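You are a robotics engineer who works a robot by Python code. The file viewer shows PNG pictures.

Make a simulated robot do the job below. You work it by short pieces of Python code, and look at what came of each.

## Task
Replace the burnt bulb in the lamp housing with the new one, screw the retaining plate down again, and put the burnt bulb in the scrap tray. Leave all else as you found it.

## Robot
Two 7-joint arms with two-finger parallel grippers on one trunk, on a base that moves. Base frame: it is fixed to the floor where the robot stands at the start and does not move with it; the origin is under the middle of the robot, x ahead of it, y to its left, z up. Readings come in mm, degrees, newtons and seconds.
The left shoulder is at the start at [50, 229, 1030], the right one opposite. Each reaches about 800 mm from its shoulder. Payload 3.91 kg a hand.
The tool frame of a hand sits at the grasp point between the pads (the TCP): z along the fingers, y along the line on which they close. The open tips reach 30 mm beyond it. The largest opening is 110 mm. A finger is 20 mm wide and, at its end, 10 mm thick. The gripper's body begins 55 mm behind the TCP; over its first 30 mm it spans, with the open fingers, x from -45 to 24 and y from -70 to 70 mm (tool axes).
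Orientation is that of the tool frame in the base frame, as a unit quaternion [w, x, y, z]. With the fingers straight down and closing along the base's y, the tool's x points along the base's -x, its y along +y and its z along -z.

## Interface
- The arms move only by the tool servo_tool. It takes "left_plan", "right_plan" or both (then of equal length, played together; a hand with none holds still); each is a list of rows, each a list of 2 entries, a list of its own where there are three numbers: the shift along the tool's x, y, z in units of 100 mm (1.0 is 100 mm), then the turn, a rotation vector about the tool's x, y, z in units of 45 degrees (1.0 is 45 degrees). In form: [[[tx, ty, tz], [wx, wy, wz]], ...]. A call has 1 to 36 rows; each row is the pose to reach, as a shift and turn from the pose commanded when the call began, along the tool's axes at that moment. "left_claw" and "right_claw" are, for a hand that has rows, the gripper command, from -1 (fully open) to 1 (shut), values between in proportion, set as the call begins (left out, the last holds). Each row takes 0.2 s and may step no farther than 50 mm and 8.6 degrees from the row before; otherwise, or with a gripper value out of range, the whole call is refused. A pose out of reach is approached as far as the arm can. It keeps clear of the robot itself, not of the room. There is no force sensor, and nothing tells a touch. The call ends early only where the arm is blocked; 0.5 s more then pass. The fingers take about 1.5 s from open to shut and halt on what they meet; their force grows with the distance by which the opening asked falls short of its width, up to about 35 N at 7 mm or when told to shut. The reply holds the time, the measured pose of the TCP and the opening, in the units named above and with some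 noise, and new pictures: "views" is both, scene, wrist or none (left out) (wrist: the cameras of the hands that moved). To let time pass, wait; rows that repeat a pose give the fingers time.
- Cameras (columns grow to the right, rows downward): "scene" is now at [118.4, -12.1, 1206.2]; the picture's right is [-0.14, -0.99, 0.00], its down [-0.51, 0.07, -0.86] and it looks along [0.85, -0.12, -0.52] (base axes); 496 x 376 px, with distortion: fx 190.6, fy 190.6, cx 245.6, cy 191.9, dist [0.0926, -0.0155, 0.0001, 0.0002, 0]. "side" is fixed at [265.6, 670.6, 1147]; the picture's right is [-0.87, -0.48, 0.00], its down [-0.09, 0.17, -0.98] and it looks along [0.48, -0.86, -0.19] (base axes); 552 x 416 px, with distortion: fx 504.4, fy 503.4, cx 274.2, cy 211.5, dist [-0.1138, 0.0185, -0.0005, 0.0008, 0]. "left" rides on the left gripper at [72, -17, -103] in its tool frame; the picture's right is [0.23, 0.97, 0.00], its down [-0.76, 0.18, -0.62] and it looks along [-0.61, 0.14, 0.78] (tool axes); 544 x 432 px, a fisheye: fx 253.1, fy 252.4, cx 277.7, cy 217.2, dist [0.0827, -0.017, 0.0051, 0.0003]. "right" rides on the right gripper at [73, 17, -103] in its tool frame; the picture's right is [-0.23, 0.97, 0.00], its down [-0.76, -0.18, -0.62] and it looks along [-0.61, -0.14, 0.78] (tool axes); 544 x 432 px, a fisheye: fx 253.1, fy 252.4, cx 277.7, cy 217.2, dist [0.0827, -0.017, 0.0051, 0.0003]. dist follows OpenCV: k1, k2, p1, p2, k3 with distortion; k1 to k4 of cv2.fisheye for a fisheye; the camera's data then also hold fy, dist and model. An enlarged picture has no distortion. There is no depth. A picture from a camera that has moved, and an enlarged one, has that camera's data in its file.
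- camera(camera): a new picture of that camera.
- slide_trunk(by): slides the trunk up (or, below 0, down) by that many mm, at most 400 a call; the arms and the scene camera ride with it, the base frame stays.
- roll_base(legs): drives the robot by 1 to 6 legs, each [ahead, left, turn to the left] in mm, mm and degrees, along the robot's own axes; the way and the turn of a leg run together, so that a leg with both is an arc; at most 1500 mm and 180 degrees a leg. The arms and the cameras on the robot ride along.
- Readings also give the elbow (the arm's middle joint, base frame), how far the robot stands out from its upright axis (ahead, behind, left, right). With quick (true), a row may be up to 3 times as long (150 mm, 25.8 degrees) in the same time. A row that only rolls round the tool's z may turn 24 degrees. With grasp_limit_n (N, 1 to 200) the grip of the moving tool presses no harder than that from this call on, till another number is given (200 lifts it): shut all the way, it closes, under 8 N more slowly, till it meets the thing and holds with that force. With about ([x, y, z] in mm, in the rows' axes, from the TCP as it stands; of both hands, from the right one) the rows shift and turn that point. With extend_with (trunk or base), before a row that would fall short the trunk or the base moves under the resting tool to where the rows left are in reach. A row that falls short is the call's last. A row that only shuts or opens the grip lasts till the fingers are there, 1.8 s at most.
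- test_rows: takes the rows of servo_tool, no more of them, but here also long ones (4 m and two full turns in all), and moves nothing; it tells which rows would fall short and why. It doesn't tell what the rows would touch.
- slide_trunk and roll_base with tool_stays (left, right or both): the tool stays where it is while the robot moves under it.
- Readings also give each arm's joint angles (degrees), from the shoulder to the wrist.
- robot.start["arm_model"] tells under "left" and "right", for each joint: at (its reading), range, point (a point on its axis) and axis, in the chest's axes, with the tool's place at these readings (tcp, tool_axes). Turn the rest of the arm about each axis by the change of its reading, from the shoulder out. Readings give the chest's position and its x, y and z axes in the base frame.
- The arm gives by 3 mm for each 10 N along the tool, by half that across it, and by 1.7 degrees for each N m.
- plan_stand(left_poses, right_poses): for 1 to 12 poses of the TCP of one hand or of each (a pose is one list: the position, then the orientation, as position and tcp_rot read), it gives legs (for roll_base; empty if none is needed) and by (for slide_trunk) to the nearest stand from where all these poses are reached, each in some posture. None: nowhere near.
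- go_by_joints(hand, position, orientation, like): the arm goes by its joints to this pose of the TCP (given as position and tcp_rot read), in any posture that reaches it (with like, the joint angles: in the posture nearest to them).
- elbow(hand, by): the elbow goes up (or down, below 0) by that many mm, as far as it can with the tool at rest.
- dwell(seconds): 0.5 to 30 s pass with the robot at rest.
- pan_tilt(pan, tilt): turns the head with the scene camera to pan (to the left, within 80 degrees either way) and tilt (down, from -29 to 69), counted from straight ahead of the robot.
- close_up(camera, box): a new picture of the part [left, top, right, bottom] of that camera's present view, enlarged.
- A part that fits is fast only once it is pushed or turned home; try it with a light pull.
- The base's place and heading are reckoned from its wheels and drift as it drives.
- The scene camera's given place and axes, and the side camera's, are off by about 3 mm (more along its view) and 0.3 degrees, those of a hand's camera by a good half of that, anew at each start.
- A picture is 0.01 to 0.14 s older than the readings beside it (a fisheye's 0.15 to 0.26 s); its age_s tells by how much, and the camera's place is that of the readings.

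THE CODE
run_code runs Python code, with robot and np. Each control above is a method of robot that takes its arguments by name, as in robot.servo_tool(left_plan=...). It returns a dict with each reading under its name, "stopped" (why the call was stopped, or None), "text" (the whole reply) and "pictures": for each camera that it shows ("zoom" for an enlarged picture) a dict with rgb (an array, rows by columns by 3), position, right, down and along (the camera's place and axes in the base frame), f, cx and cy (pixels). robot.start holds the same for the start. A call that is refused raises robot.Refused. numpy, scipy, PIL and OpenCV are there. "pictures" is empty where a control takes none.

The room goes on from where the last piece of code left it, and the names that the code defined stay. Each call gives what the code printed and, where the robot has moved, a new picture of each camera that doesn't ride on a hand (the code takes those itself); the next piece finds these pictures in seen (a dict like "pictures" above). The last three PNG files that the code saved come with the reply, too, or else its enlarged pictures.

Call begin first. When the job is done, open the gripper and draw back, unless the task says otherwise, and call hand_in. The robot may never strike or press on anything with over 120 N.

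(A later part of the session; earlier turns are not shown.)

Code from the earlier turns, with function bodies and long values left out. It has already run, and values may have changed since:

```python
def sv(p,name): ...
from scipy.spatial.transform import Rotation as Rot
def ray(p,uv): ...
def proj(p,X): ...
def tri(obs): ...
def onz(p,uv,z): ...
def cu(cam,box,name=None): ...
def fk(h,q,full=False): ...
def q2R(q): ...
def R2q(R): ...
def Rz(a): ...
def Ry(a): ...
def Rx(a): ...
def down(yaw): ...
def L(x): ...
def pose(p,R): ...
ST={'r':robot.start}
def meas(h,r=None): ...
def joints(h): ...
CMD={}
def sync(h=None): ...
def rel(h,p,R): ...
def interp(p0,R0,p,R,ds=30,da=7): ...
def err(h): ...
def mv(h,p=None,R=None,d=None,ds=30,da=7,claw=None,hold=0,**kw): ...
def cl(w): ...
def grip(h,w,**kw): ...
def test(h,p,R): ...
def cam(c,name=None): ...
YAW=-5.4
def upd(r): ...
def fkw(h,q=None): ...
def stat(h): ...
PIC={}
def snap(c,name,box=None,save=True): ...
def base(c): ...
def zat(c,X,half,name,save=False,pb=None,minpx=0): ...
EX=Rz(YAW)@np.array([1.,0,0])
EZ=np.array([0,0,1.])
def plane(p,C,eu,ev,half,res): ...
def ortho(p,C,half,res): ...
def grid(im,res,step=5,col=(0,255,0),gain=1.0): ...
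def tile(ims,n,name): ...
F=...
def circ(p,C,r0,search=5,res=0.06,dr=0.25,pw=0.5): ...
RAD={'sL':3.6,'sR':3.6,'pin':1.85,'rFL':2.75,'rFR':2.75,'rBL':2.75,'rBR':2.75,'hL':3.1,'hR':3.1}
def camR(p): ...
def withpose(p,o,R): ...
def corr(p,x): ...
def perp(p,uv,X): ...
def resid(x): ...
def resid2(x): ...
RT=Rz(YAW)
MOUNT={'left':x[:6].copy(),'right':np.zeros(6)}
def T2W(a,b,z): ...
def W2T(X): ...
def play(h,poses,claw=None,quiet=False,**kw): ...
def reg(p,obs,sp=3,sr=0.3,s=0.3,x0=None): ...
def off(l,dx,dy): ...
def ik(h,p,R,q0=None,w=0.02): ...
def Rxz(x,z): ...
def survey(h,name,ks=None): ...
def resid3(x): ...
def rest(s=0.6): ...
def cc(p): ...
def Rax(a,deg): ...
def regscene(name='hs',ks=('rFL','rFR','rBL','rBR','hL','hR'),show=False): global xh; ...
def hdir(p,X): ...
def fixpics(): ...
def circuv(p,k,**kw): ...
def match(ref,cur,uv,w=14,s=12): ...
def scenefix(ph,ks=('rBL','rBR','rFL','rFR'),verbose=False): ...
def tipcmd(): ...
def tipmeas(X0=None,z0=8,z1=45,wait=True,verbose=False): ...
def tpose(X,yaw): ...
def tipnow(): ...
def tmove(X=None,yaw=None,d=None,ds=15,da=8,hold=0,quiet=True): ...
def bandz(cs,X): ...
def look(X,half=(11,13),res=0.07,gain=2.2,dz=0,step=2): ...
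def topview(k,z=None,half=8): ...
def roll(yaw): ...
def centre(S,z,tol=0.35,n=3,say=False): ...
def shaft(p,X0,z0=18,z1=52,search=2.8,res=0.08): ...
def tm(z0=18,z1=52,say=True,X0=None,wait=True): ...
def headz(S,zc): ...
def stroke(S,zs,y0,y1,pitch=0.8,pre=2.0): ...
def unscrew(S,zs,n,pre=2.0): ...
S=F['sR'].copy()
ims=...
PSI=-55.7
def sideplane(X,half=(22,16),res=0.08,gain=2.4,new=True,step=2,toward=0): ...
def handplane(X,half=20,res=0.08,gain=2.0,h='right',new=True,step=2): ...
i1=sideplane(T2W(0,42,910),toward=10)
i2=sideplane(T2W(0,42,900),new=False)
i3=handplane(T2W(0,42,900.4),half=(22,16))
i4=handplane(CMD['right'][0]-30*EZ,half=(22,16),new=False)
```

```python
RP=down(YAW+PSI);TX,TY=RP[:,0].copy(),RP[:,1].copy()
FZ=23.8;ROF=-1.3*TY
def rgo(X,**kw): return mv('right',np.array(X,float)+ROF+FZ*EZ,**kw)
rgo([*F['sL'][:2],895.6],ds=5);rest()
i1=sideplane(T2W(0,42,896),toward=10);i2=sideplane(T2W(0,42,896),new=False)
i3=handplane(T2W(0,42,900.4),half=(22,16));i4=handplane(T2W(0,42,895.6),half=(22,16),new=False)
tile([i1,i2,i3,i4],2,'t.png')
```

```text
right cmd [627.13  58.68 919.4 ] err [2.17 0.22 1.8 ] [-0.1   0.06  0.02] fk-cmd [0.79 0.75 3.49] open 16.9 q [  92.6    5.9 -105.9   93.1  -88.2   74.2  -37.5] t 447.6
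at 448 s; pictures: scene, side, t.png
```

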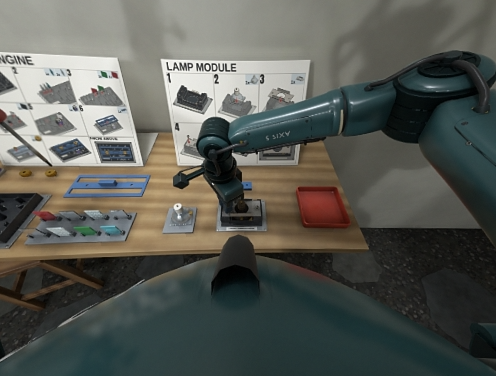

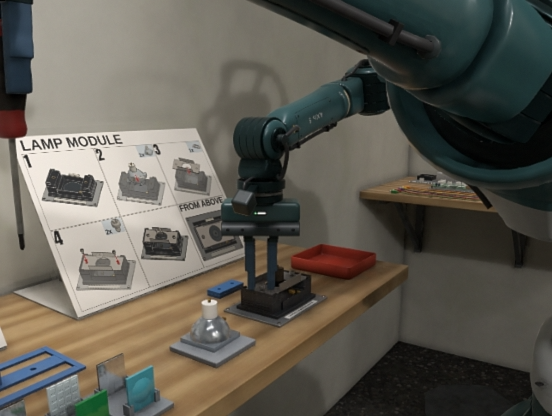

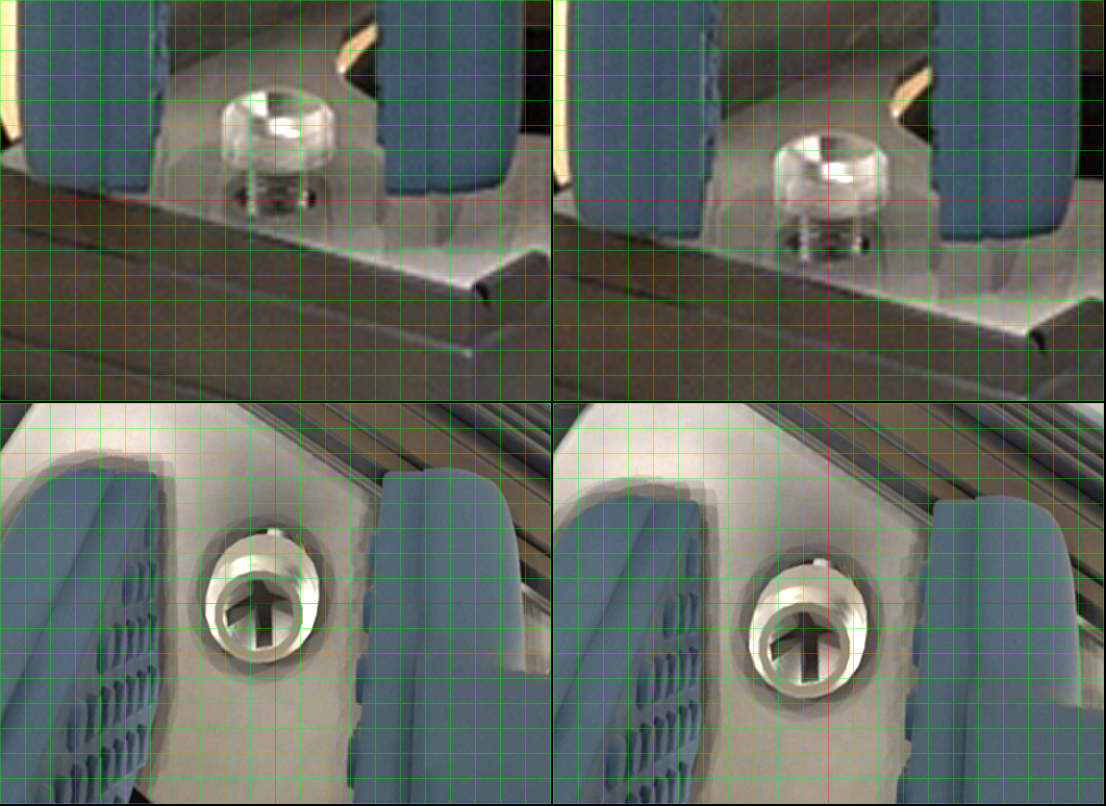

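```python
ROF=-1.9*TY
rgo([*F['sL'][:2],895.4],ds=5)
play('right',[CMD['right']],1.0,grasp_limit_n=7);rest(0.8);stat('right')
i1=sideplane(T2W(0,42,896))
mv('right',d=[0,0,4],ds=1);mv('right',d=[0,0,8],ds=3);rest()
i2=sideplane(T2W(0,42,903));i3=handplane(T2W(0,42,912.4),half=(22,16));i4=handplane(T2W(0,42,892.3),half=(22,16),new=False)
tile([i1,i2,i3,i4],2,'t.png')
```

```text
right cmd [626.6   58.39 919.2 ] err [2.7  0.61 1.2 ] [0.   0.   0.02] fk-cmd [1.11 0.58 2.54] open 16.9 q [  92.5    5.9 -106.    93.1  -88.3   74.2  -37.5] t 448.5
right cmd [626.6   58.39 919.2 ] err [ 0.8  -0.19  1.7 ] [-0.16 -0.04  0.02] fk-cmd [ 1.27 -0.03  3.09] open 8.2 q [  92.6    6.  -106.    93.3  -88.4   74.2  -37.4] t 450.1
right cmd [626.6   58.39 919.2 ] err [ 0.8  -0.09  1.7 ] [-0.12 -0.2  -0.08] fk-cmd [1.45 0.45 3.06] open 8.2 q [  92.6    5.9 -106.    93.2  -88.4   74.2  -37.2] t 450.9
right cmd [626.6   58.39 923.2 ] err [ 0.6  -0.09  2.  ] [-0.06 -0.1   0.02] fk-cmd [-0.07  0.77  3.04] open 8.2 q [  92.9    6.1 -105.6   93.6  -88.    74.5  -37.2] t 451.9
right cmd [626.6   58.39 931.2 ] err [-0.5   1.01  0.7 ] [ 0.04 -0.16  0.02] fk-cmd [-0.05  1.    3.08] open 8.2 q [  93.7    6.2 -105.    93.9  -87.3   75.2  -37.2] t 452.8
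at 453 s; pictures: scene, side, t.png
```

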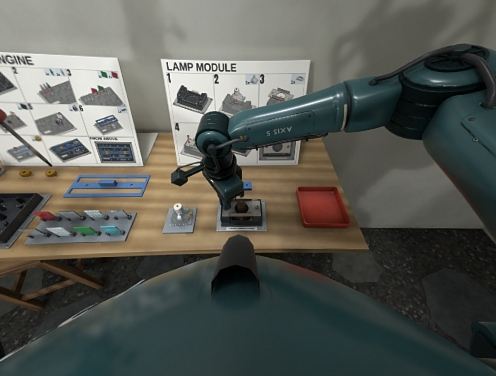

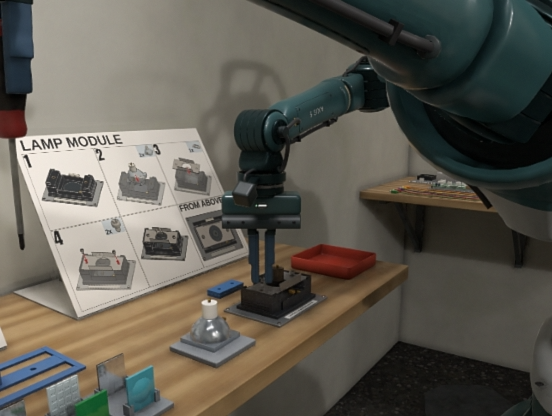

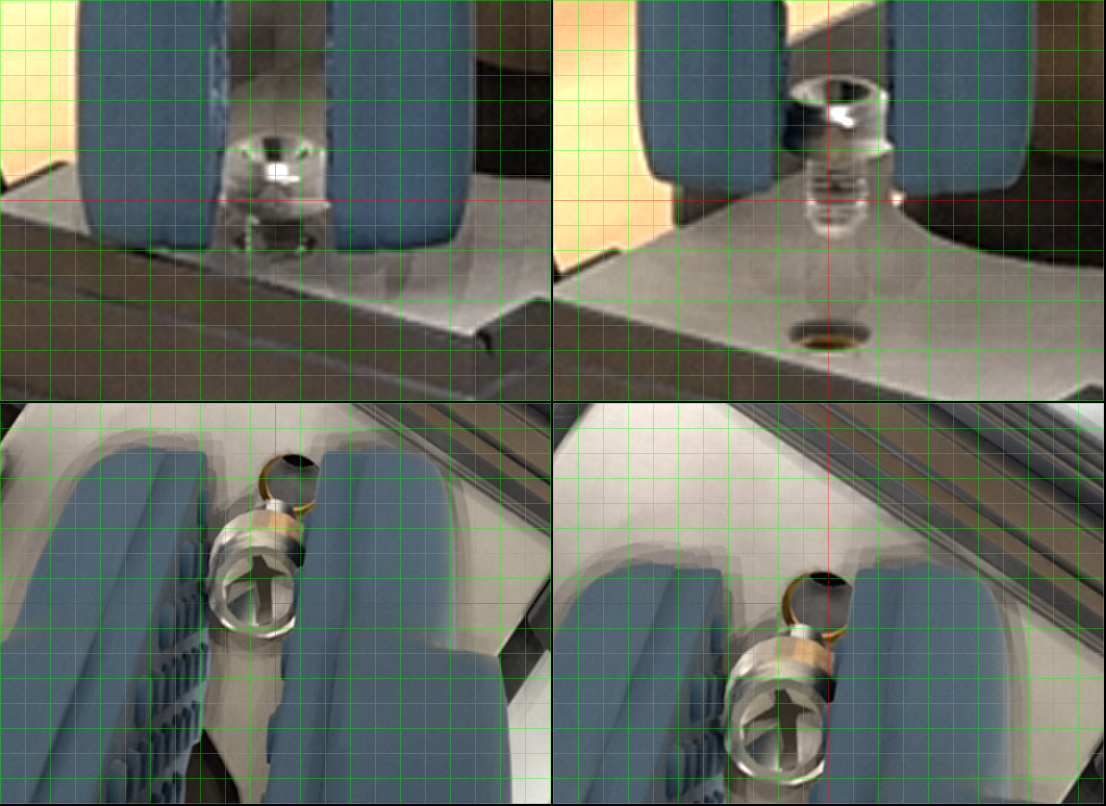

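```python
mv('right',d=[0,0,25],ds=10)
HL=F['hL'].copy()
rgo([*HL[:2],932],ds=25);rgo([*HL[:2],885],ds=15);rgo([*HL[:2],875],ds=5);rest()
def scheck(H,zhead):
    i1=sideplane([*H[:2],H[2]+6],half=(14,14),res=0.07)
    i3=handplane(np.array([*H[:2],zhead]),half=(14,14),res=0.07);i4=handplane(H,half=(14,14),res=0.07,new=False)
    tile([i1,i3,i4],3,'t.png')
scheck(HL,879.5)
```

```text
right cmd [626.6   58.39 956.2 ] err [ 0.3   0.71 -0.6 ] [-0.06 -0.1   0.02] fk-cmd [-0.58 -0.33 -0.39] open 8.2 q [  97.2    6.6 -103.9   94.8  -83.8   76.5  -37.5] t 454.5
right cmd [728.71  24.23 955.8 ] err [-1.01  3.27  0.8 ] [0.   0.   0.02] fk-cmd [-0.76  1.61  0.8 ] open 8.2 q [  94.3    5.4 -102.9   72.1  -81.8   79.5  -58.6] t 456.0
right cmd [728.71  24.23 908.8 ] err [-0.11  1.77  1.2 ] [-0.06 -0.1   0.02] fk-cmd [-0.44  0.25  1.46] open 8.2 q [  89.9    4.7 -105.4   70.6  -84.9   75.4  -58.8] t 457.1
right cmd [728.71  24.23 898.8 ] err [-0.61  1.47  2.3 ] [-0.06 -0.1   0.02] fk-cmd [-0.56  0.39  1.44] open 8.2 q [  88.9    4.4 -105.9   70.   -85.5   74.6  -58.9] t 457.9
at 458 s; pictures: scene, side, t.png
```

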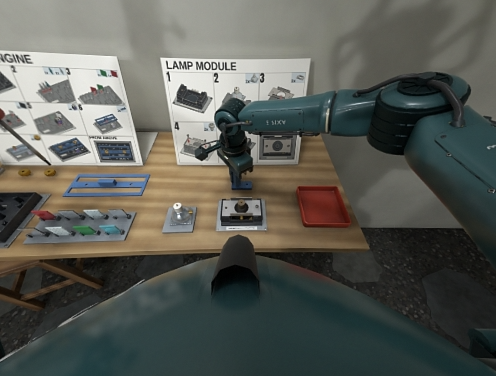

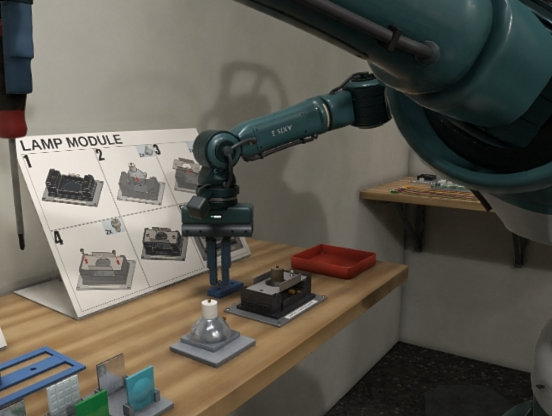

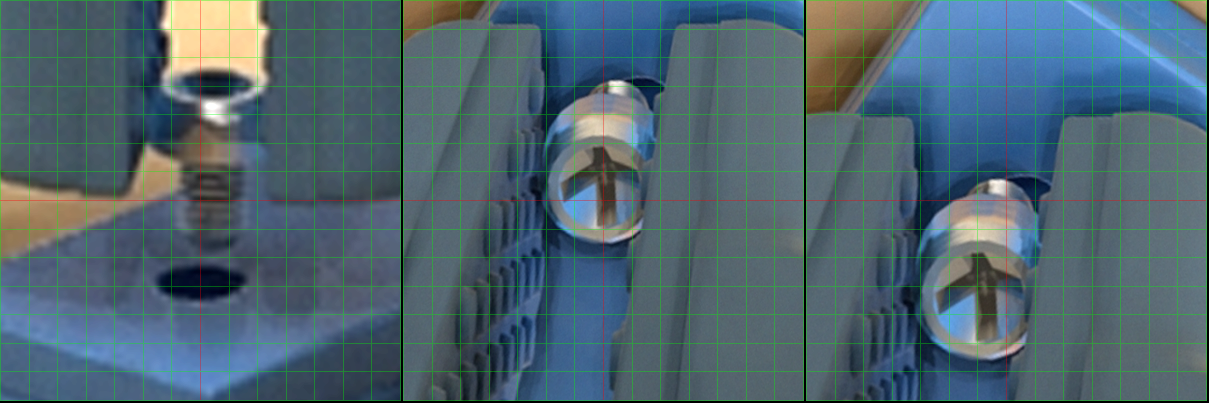

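```python
ROF=ROF-2.0*TX+0.9*TY
rgo([*HL[:2],882],ds=5,quiet=True);rgo([*HL[:2],875],ds=4);rest()
scheck(HL,879.8)
```

```text
right cmd [730.47  22.92 898.8 ] err [-0.27 -0.12  1.2 ] [-0.06 -0.1   0.02] fk-cmd [-0.2   0.14  0.65] open 8.2 q [  88.7    4.4 -105.8   69.4  -85.5   74.7  -59.6] t 460.0
at 461 s; pictures: scene, side, t.png
```

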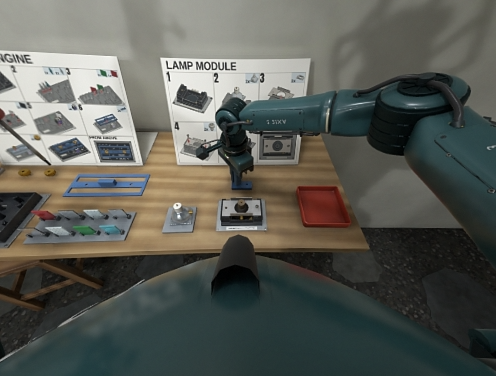

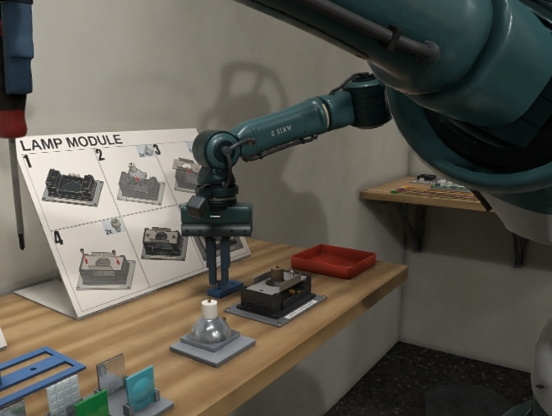

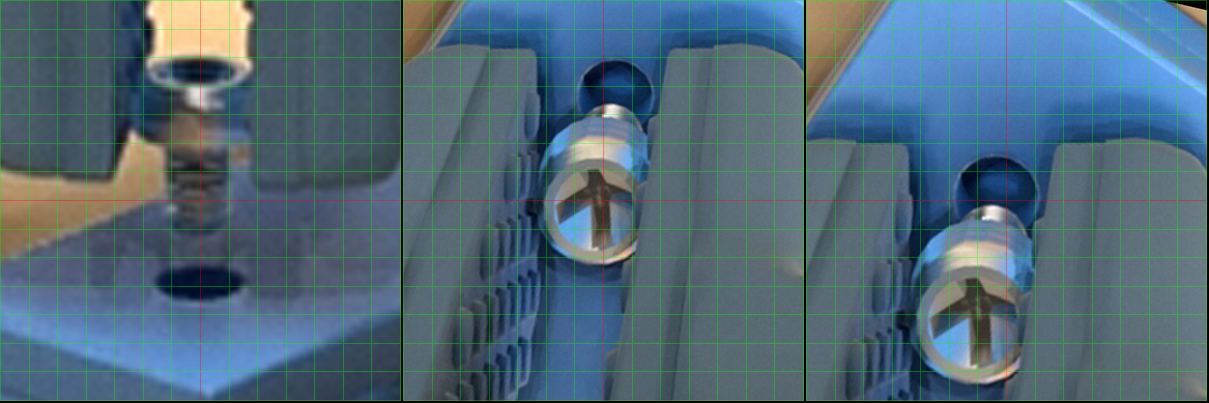

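```python
ROF=ROF+0.5*TX
rgo([*HL[:2],871],ds=2);rest();i0=sideplane([*HL[:2],HL[2]+6],half=(14,14),res=0.07)
rgo([*HL[:2],866.6],ds=1.5);rest();i1=sideplane([*HL[:2],HL[2]+6],half=(14,14),res=0.07)
i2=handplane(np.array([*HL[:2],872]),half=(14,14),res=0.07)
tile([i0,i1,i2],3,'t.png')
```

```text
right cmd [730.23  23.35 894.8 ] err [1.67 0.75 2.2 ] [-0.06 -0.1   0.02] fk-cmd [ 1.12 -1.03  1.92] open 8.2 q [  88.4    4.4 -105.9   69.1  -85.7   74.4  -59.7] t 461.3
right cmd [730.23  23.35 890.4 ] err [2.37 0.35 1.3 ] [-0.06 -0.1   0.02] fk-cmd [ 1.24 -1.15  1.11] open 8.2 q [  87.9    4.2 -106.2   68.7  -86.    74.   -59.8] t 462.9
at 464 s; pictures: scene, side, t.png
```

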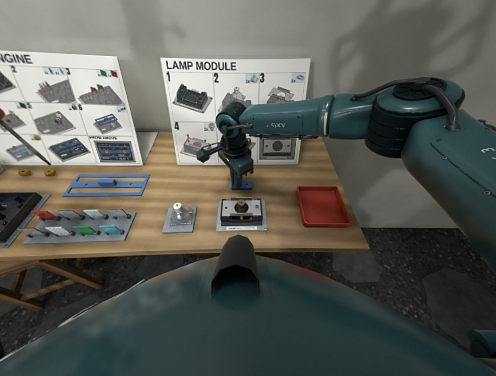

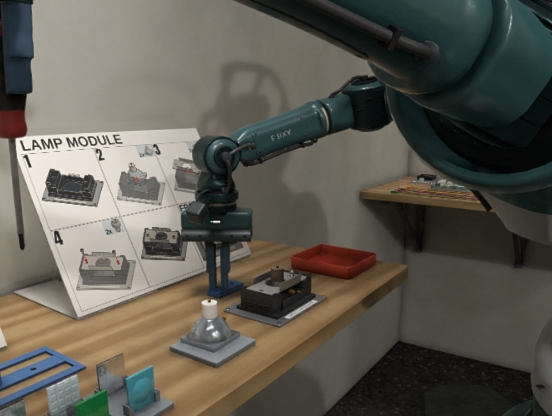

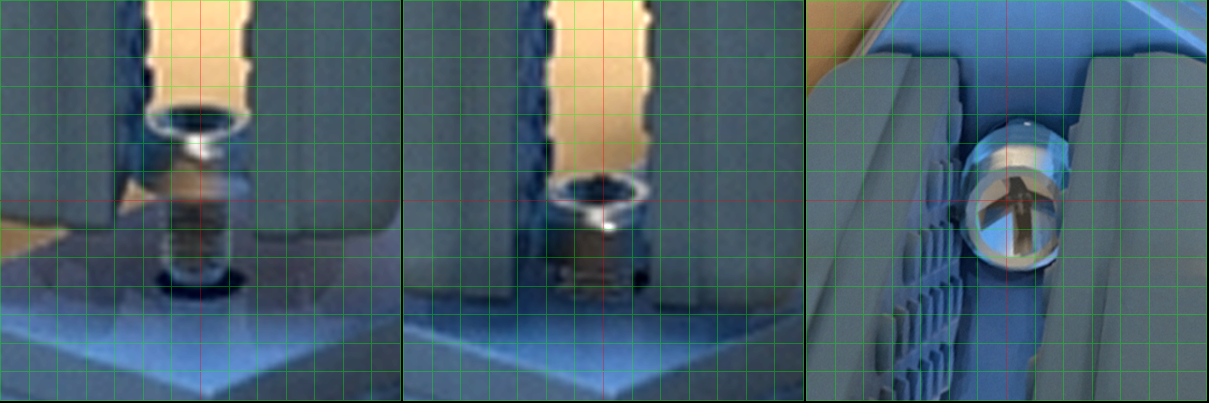

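```python
rgo([*HL[:2],866.0],ds=1.5)
grip('right',17);rest()
i0=sideplane([*HL[:2],HL[2]+6],half=(14,14),res=0.07)
rgo([*HL[:2],880],ds=5,quiet=True);rest();i1=sideplane([*HL[:2],HL[2]+6],half=(14,14),res=0.07)
rgo([*HL[:2],935],ds=20,quiet=True)
SR=F['sR'].copy();ROF=-1.7*TY-0.8*TX
rgo([*SR[:2],935],ds=25,quiet=True);rgo([*SR[:2],905],ds=10);rest()
i2=sideplane([*SR[:2],902],half=(18,14),res=0.07);i3=handplane(np.array([*SR[:2],900.4]),half=(18,14),res=0.07)
i4=handplane(np.array([*SR[:2],905.5]),half=(18,14),res=0.07,new=False)
tile([i0,i1,i2,i3,i4],3,'t.png')
```

```text
right cmd [730.23  23.35 889.8 ] err [2.37 0.35 2.  ] [-0.06 -0.1   0.02] fk-cmd [ 1.24 -1.12  1.71] open 8.2 q [  87.9    4.2 -106.2   68.7  -86.    74.   -59.8] t 463.8
right cmd [730.23  23.35 889.8 ] err [1.47 0.65 1.5 ] [-0.06 -0.1   0.02] fk-cmd [ 1.47 -1.13  1.01] open 17.3 q [  87.8    4.2 -106.2   68.6  -86.    73.9  -59.8] t 464.4
right cmd [619.73 -25.6  928.8 ] err [-0.53  0.7   0.4 ] [0.   0.   0.02] fk-cmd [-0.2   0.3   0.43] open 17.3 q [  95.6   21.1 -107.5  105.7  -89.    73.7  -40.4] t 470.1
at 471 s; pictures: scene, side, t.png
```

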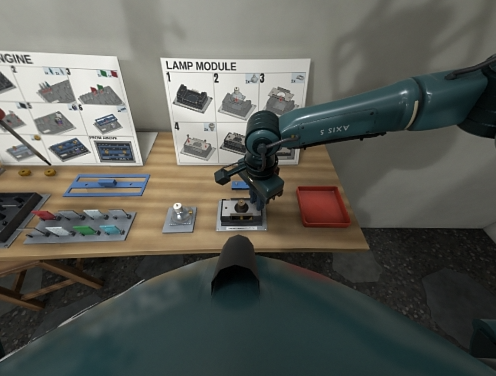

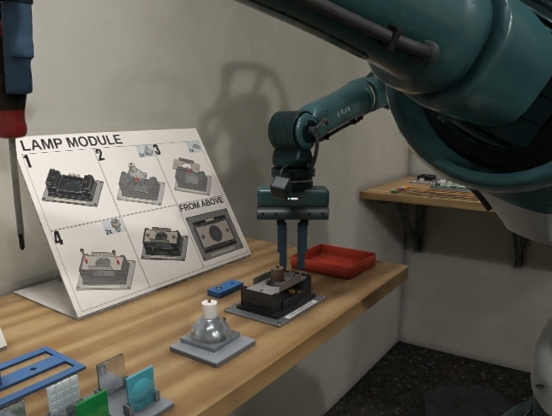

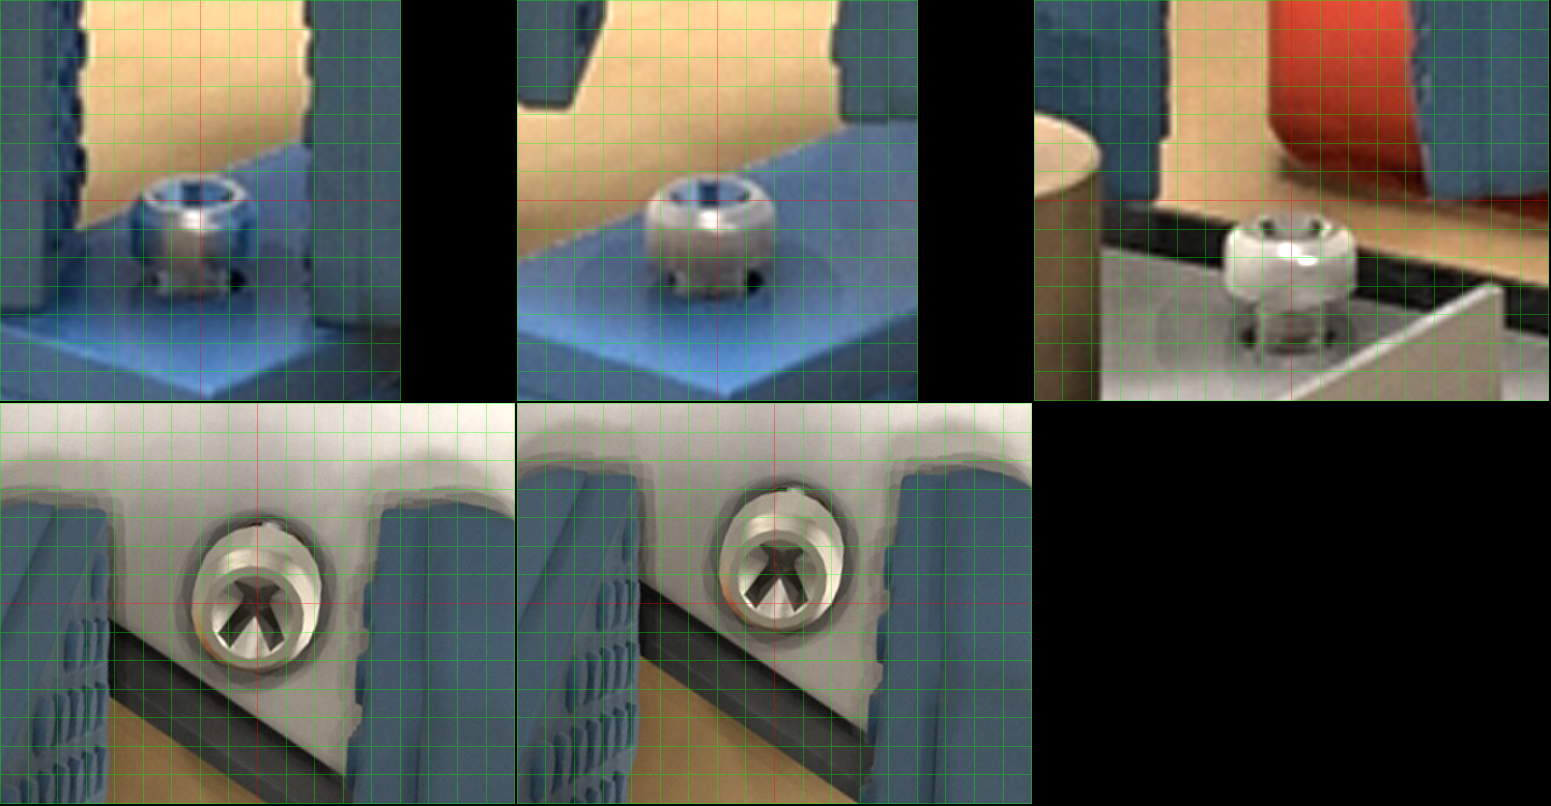

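```python
rgo([*SR[:2],895.4],ds=4)
play('right',[CMD['right']],1.0,grasp_limit_n=7);rest(0.8);stat('right')
i1=sideplane([*SR[:2],898],half=(14,14),res=0.07)
mv('right',d=[0,0,4],ds=1,quiet=True);mv('right',d=[0,0,8],ds=3);rest()
i2=sideplane([*SR[:2],903],half=(14,14),res=0.07)
tile([i1,i2],2,'u.png')
assert 6<ST['r']['right_opening']<10
mv('right',d=[0,0,25],ds=10,quiet=True)
HR=F['hR'].copy();ROF=-1.0*TY-1.5*TX
rgo([*HR[:2],932],ds=25,quiet=True);rgo([*HR[:2],885],ds=15,quiet=True);rgo([*HR[:2],875.5],ds=4);rest()
scheck(HR,880.5)
```

```text
right cmd [619.73 -25.6  919.2 ] err [-0.03  0.2   1.9 ] [0.   0.   0.02] fk-cmd [-0.87 -0.64  0.88] open 17.3 q [  94.6   21.1 -108.1  105.6  -90.2   73.   -40.2] t 471.7
right cmd [619.73 -25.6  919.2 ] err [1.17 0.5  1.7 ] [ 0.14 -0.22  0.02] fk-cmd [-0.33  0.23  0.74] open 7.9 q [  94.6   21.  -108.1  105.6  -90.4   72.9  -40.1] t 473.1
right cmd [619.73 -25.6  919.2 ] err [1.07 0.5  1.7 ] [-0.02 -0.26 -0.08] fk-cmd [ 0.02 -0.01  0.81] open 8.6 q [  94.7   21.  -108.2  105.7  -90.6   72.8  -39.8] t 473.9
right cmd [619.73 -25.6  931.2 ] err [ 0.97 -0.    2.2 ] [-0.02 -0.26 -0.08] fk-cmd [ 0.48 -0.88  1.46] open 8.6 q [  95.8   21.5 -107.1  106.   -89.    74.   -40.4] t 476.1
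right cmd [727.2  -10.38 899.3 ] err [1.2  1.08 1.6 ] [ 0.14 -0.22 -0.08] fk-cmd [0.71 1.17 1.66] open 8.6 q [  88.7   10.2 -106.3   74.6  -87.    73.6  -59.9] t 481.4
at 482 s; pictures: scene, side, u.png, t.png
```

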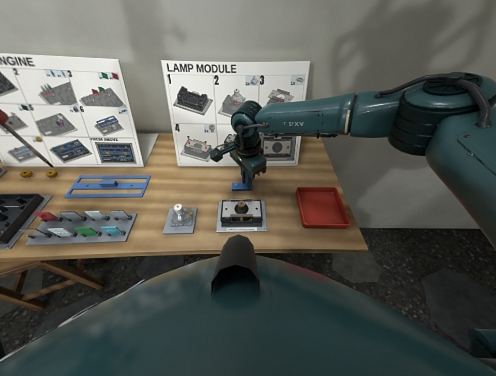

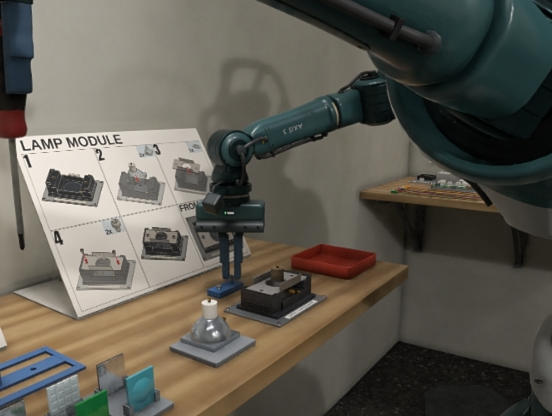

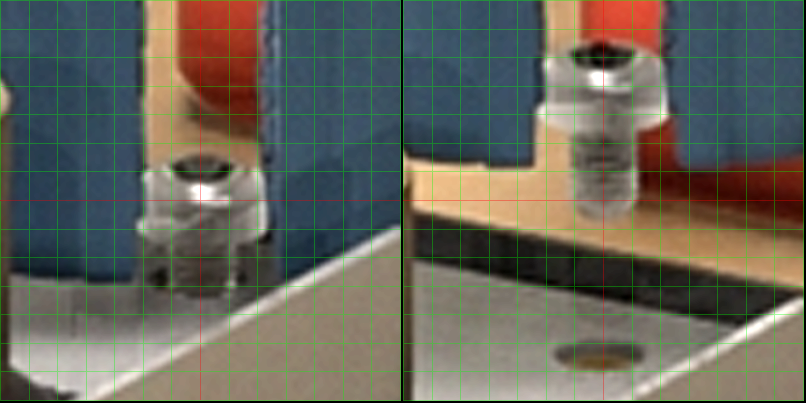

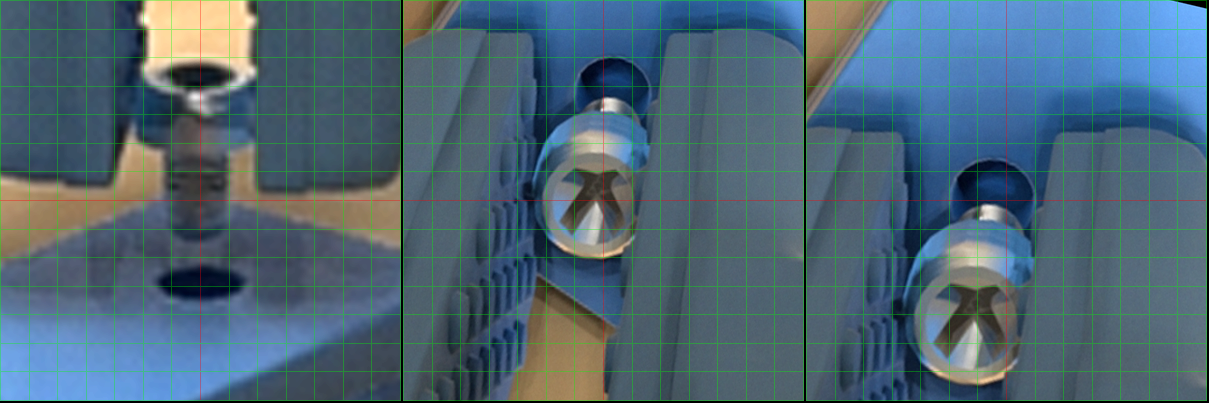

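```python
ROF=ROF-0.3*TY+0.3*TX
rgo([*HR[:2],871],ds=2,quiet=True);rgo([*HR[:2],866.7],ds=1.5);rest();i0=sideplane([*HR[:2],HR[2]+6],half=(14,14),res=0.07)
h=headz(HR,872);print(h)
if h<873:
    grip('right',17);rest()
    rgo([*HR[:2],880],ds=5,quiet=True);rest();i1=sideplane([*HR[:2],HR[2]+6],half=(14,14),res=0.07)
    tile([i0,i1],2,'u.png')
    rgo([*HR[:2],945],ds=20,quiet=True)
    mv('right',T2W(0,-72,985),down(YAW-90),claw=cl(70));rest()
    zat('right',T2W(0,0,892),75,'pl1')
    tile([grid(ortho(cc(PIC['pl1']),T2W(0,0,892.3),(72,52),0.13),0.13,5,gain=1.5)],1,'t.png')
    zat('side',T2W(0,0,885),50,'pl2',True,minpx=100)
else: tile([i0],1,'u.png')
```

```text
right cmd [726.79 -10.26 890.5 ] err [0.71 0.16 2.2 ] [-0.02 -0.26 -0.08] fk-cmd [0.81 0.   1.56] open 8.6 q [  87.8   10.1 -106.7   74.1  -87.5   72.9  -60. ] t 483.8
876.697619047619
at 484 s; pictures: scene, side, u.png
```

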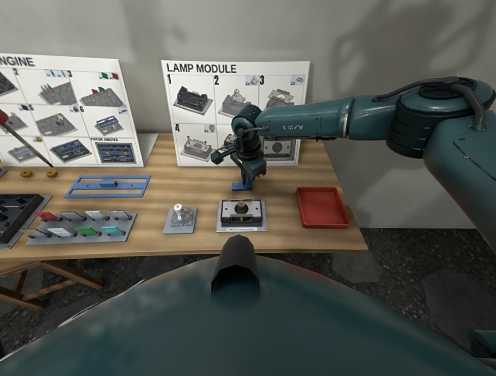

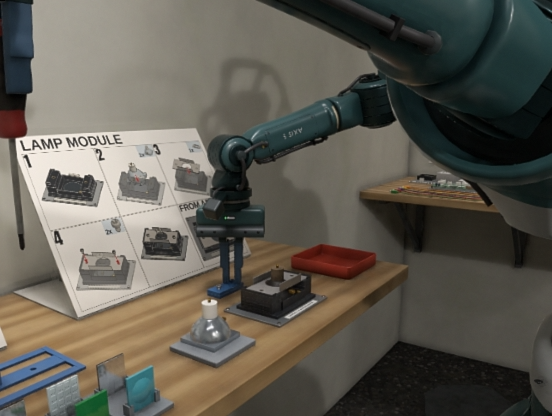

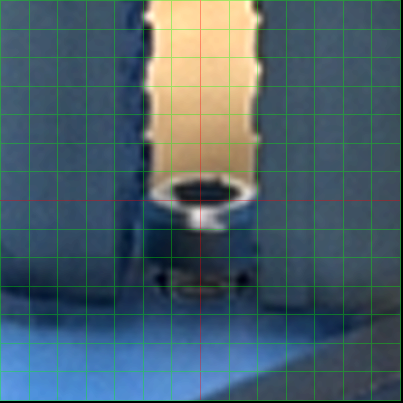

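```python
grip('right',17);rest()
rgo([*HR[:2],880],ds=5,quiet=True)
rgo([*HR[:2],945],ds=20,quiet=True)
mv('right',T2W(-14,-60,985),down(YAW-90),claw=cl(80));rest()
zat('right',T2W(0,0,892),75,'pl1')
tile([grid(ortho(cc(PIC['pl1']),T2W(0,0,892.3),(72,52),0.13),0.13,5,gain=1.5)],1,'t.png')
zat('side',T2W(40,0,885),50,'pl2',True,minpx=110)
```

```text
right cmd [726.79 -10.26 890.5 ] err [0.71 0.36 2.1 ] [-0.02 -0.26 -0.08] fk-cmd [0.62 0.84 1.58] open 17.4 q [  87.8   10.  -106.7   74.1  -87.5   72.9  -60. ] t 485.0
right cmd [605.02 -40.77 985.  ] err [0.28 0.27 1.7 ] [ 0.14 -0.49 -0.11] fk-cmd [0.08 0.43 2.4 ] open 79.5 q [ 102.    25.9 -104.6  112.2  -83.8   77.1   -5.4] t 489.4
at 490 s; pictures: scene, side, t.png, pl2.png
```

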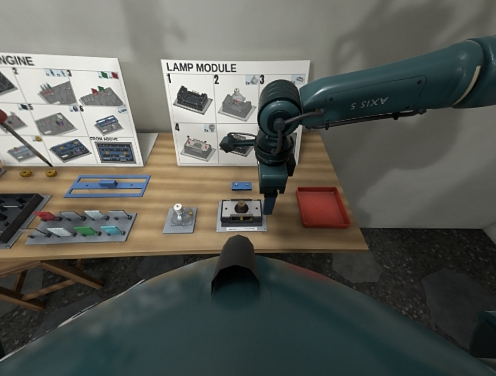

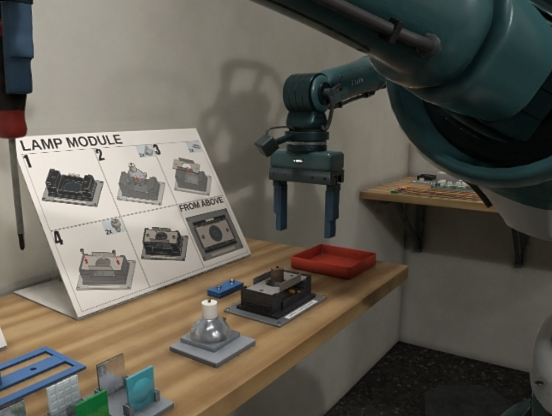

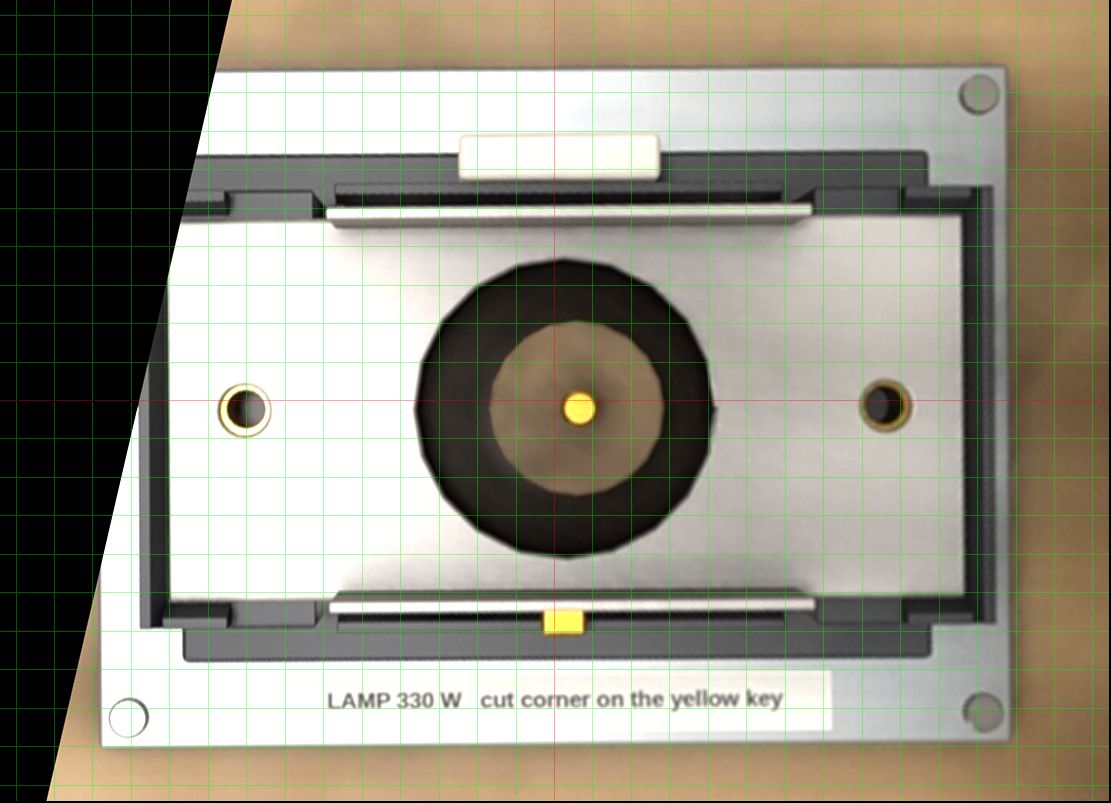

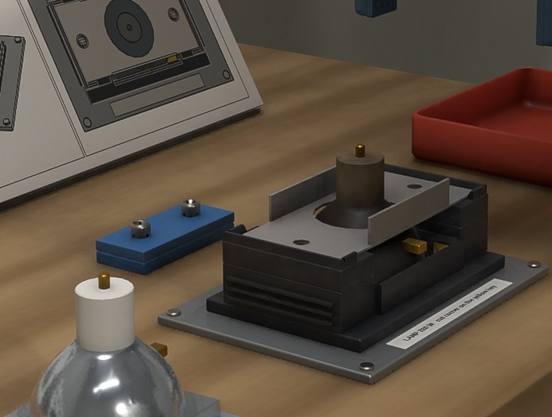

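```python
CAMT={'right':(np.array([70.7,15.3,-105.2]),Rot.from_rotvec([-27.39,-34.66,98.68],degrees=True).as_matrix())}
def locate(ks=('rFL','rBL','rFR','rBR'),h='right',show=None,wait=True,search=3):
    if wait: rest()
    pb=base(h);obs=[];ims=[];used=[]
    for k in ks:
        uv=proj(pb,F[k])
        if not(15<uv[0]<530 and 12<uv[1]<225): continue
        p=zat(h,F[k],12,'tmp',pb=pb,minpx=70);c=cc(p)
        X,r_,im=circ(c,F[k],RAD[k],search=search,dr=0.15,res=0.07);ims.append(im)
        obs.append((F[k],proj(corr(pb,MOUNT[h]),X)));used.append(k)
    x,e=reg(pb,obs,sp=0.8,sr=0.1,s=0.12,x0=MOUNT[h]);c=corr(pb,x)
    R=camR(c)@CAMT[h][1].T;P=c['position']-R@CAMT[h][0]
    if show: tile(ims,6,show)
    print('locate',used,e,'TCP',W2T(P),'minus cmd',(P-CMD[h][0])@RT,'rot',Rot.from_matrix(R@CMD[h][1].T).as_rotvec(degrees=True)@RT)
    return P,R,x
HY=0.33
RPL=down(YAW-90+HY)
mv('right',T2W(0,0,960),RPL,claw=cl(62));mv('right',T2W(0,0,935),ds=8)
P,R,xr=locate(('rFL','rBL'),show='u.png')
zat('right',T2W(0,10,900),65,'a',True)
```

```text
right cmd [624.6   17.64 960.  ] err [ 0.1   0.96 -0.8 ] [-0.24  0.09  0.13] fk-cmd [0.63 0.85 0.3 ] open 67.5 q [  98.6   13.5 -105.5  100.6  -84.1   75.5   -5. ] t 491.0
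right cmd [624.6   17.64 935.  ] err [-0.3  -0.24  0.6 ] [-0.24  0.09  0.13] fk-cmd [ 1.44 -0.24  1.87] open 61.8 q [  96.3   13.1 -107.3   99.9  -86.6   73.6   -4.8] t 492.2
locate ['rFL', 'rBL'] [0.02 0.03] TCP [  0.84   0.77 937.12] minus cmd [0.84 0.77 2.12] rot [-0.08 -0.05  0.13]
at 493 s; pictures: scene, side, u.png, a.png
```

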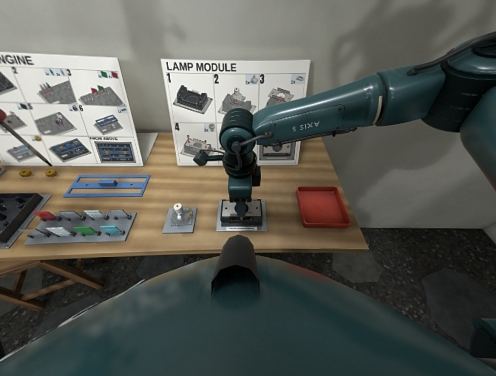

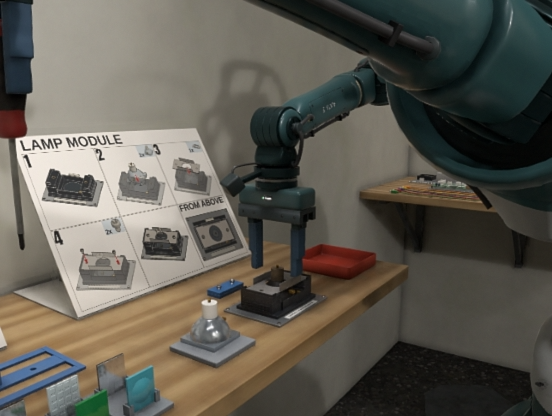

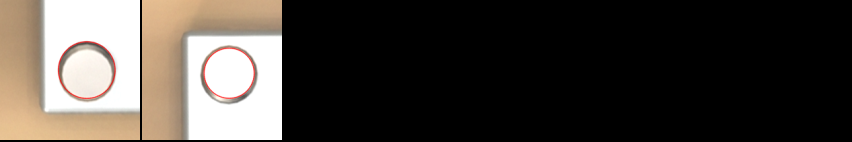

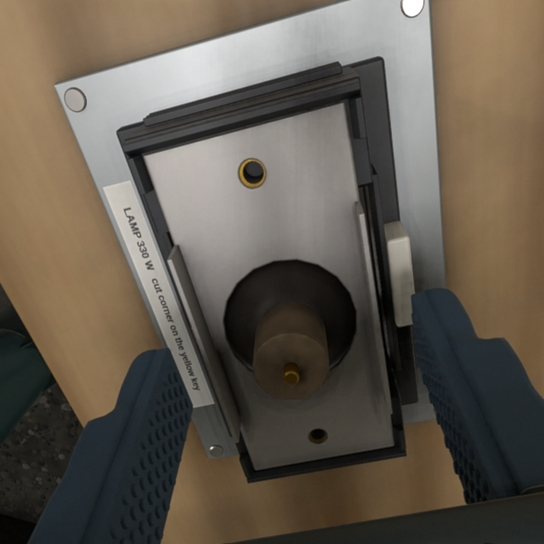

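```python
mv('right',T2W(-0.7,-0.6,917.6),ds=4)
P,R,xr=locate(('rFL','rBL'))
play('right',[CMD['right']],1.0,grasp_limit_n=14);rest(0.5);stat('right')
P,R,xr=locate(('rFL','rBL'));PLATE_PICK=(CMD['right'][0].copy(),P.copy(),R.copy())
zat('right',T2W(0,10,900),65,'plg');PIC['plg']['x']=xr
zat('side',T2W(0,0,895),50,'a',True,minpx=100)
mv('right',d=[0,0,6],ds=1.5);rest()
zat('side',T2W(0,0,895),50,'b',True,minpx=100);zat('right',T2W(0,10,900),65,'c',True)
```

```text
right cmd [623.85  17.11 917.6 ] err [-0.15  0.59  0.9 ] [-0.24  0.09  0.13] fk-cmd [ 1.34 -0.03  2.05] open 61.8 q [  94.5   12.8 -108.5   99.4  -88.4   72.2   -4.5] t 494.2
locate ['rFL', 'rBL'] [0.06 0.05] TCP [  0.09   0.44 919.56] minus cmd [0.79 1.04 1.96] rot [-0.08  0.    0.11]
right cmd [623.85  17.11 917.6 ] err [-0.05  0.89  0.9 ] [-0.24  0.09  0.13] fk-cmd [1.6  0.55 2.04] open 49.6 q [  94.5   12.7 -108.5   99.3  -88.4   72.2   -4.5] t 496.1
right cmd [623.85  17.11 917.6 ] err [-0.05  0.89  0.9 ] [-0.24  0.09  0.13] fk-cmd [0.99 0.67 2.02] open 49.4 q [  94.5   12.7 -108.5   99.4  -88.4   72.2   -4.5] t 496.6
locate ['rFL', 'rBL'] [0.07 0.06] TCP [  0.13   0.56 919.62] minus cmd [0.83 1.16 2.02] rot [-0.08  0.02  0.11]
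right cmd [623.85  17.11 923.6 ] err [0.65 1.09 1.6 ] [-0.24  0.09 -0.04] fk-cmd [1.78 0.72 2.28] open 49.4 q [  95.1   12.8 -108.    99.5  -87.8   72.8   -4.6] t 498.3
at 499 s; pictures: scene, side, a.png, b.png, c.png
```

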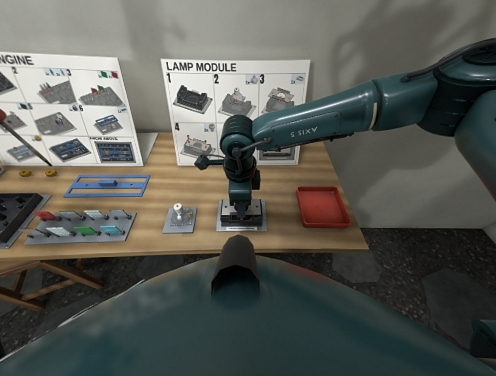

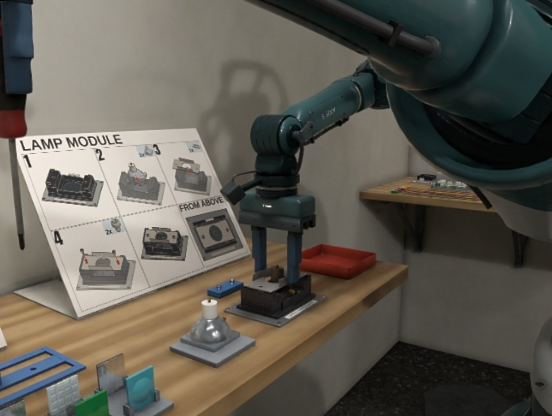

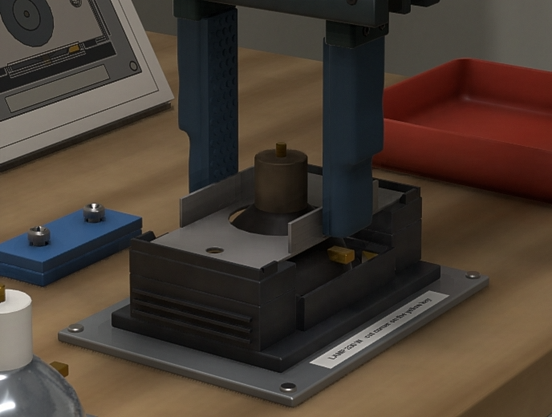

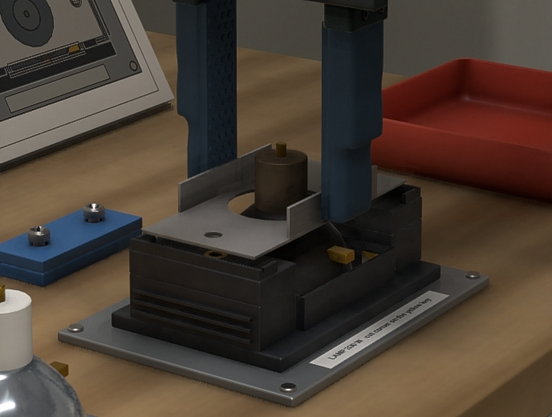

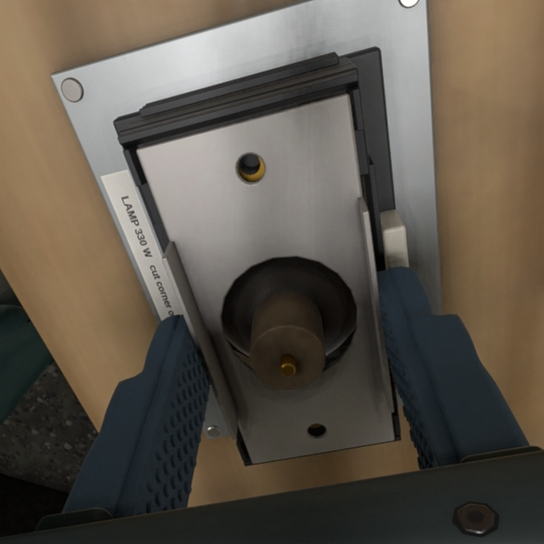

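```python
mv('right',d=[0,0,45],ds=8,quiet=True)
mv('right',T2W(90,-104,968),ds=20,quiet=True)
mv('right',T2W(90,-104,905),ds=12);rest()
snap('right','a');snap('scene','b',[200,150,350,250])
# bench height from the holder's lower edge and the base plate's corner
cs=cc(zat('side',T2W(93,31,860),20,'tmp',minpx=92))
i1=grid(plane(cs,T2W(105,31.3,860),-EX,-EZ,(20,10),0.07),0.07,2,gain=2)
cs=cc(zat('side',T2W(-51,69,860),20,'tmp',minpx=92))
i2=grid(plane(cs,T2W(-40,69.5,860),-EX,-EZ,(20,10),0.07),0.07,2,gain=2)
tile([i1,i2],2,'t.png')
```

```text
right cmd [704.42 -94.36 905.  ] err [ 1.08  0.86 -0.6 ] [-0.24  0.09  0.13] fk-cmd [ 1.7   0.83 -1.01] open 49.4 q [  91.6   25.1 -108.8   88.2  -88.1   72.1  -27.6] t 504.1
at 505 s; pictures: scene, side, a.png, b.png, t.png
```

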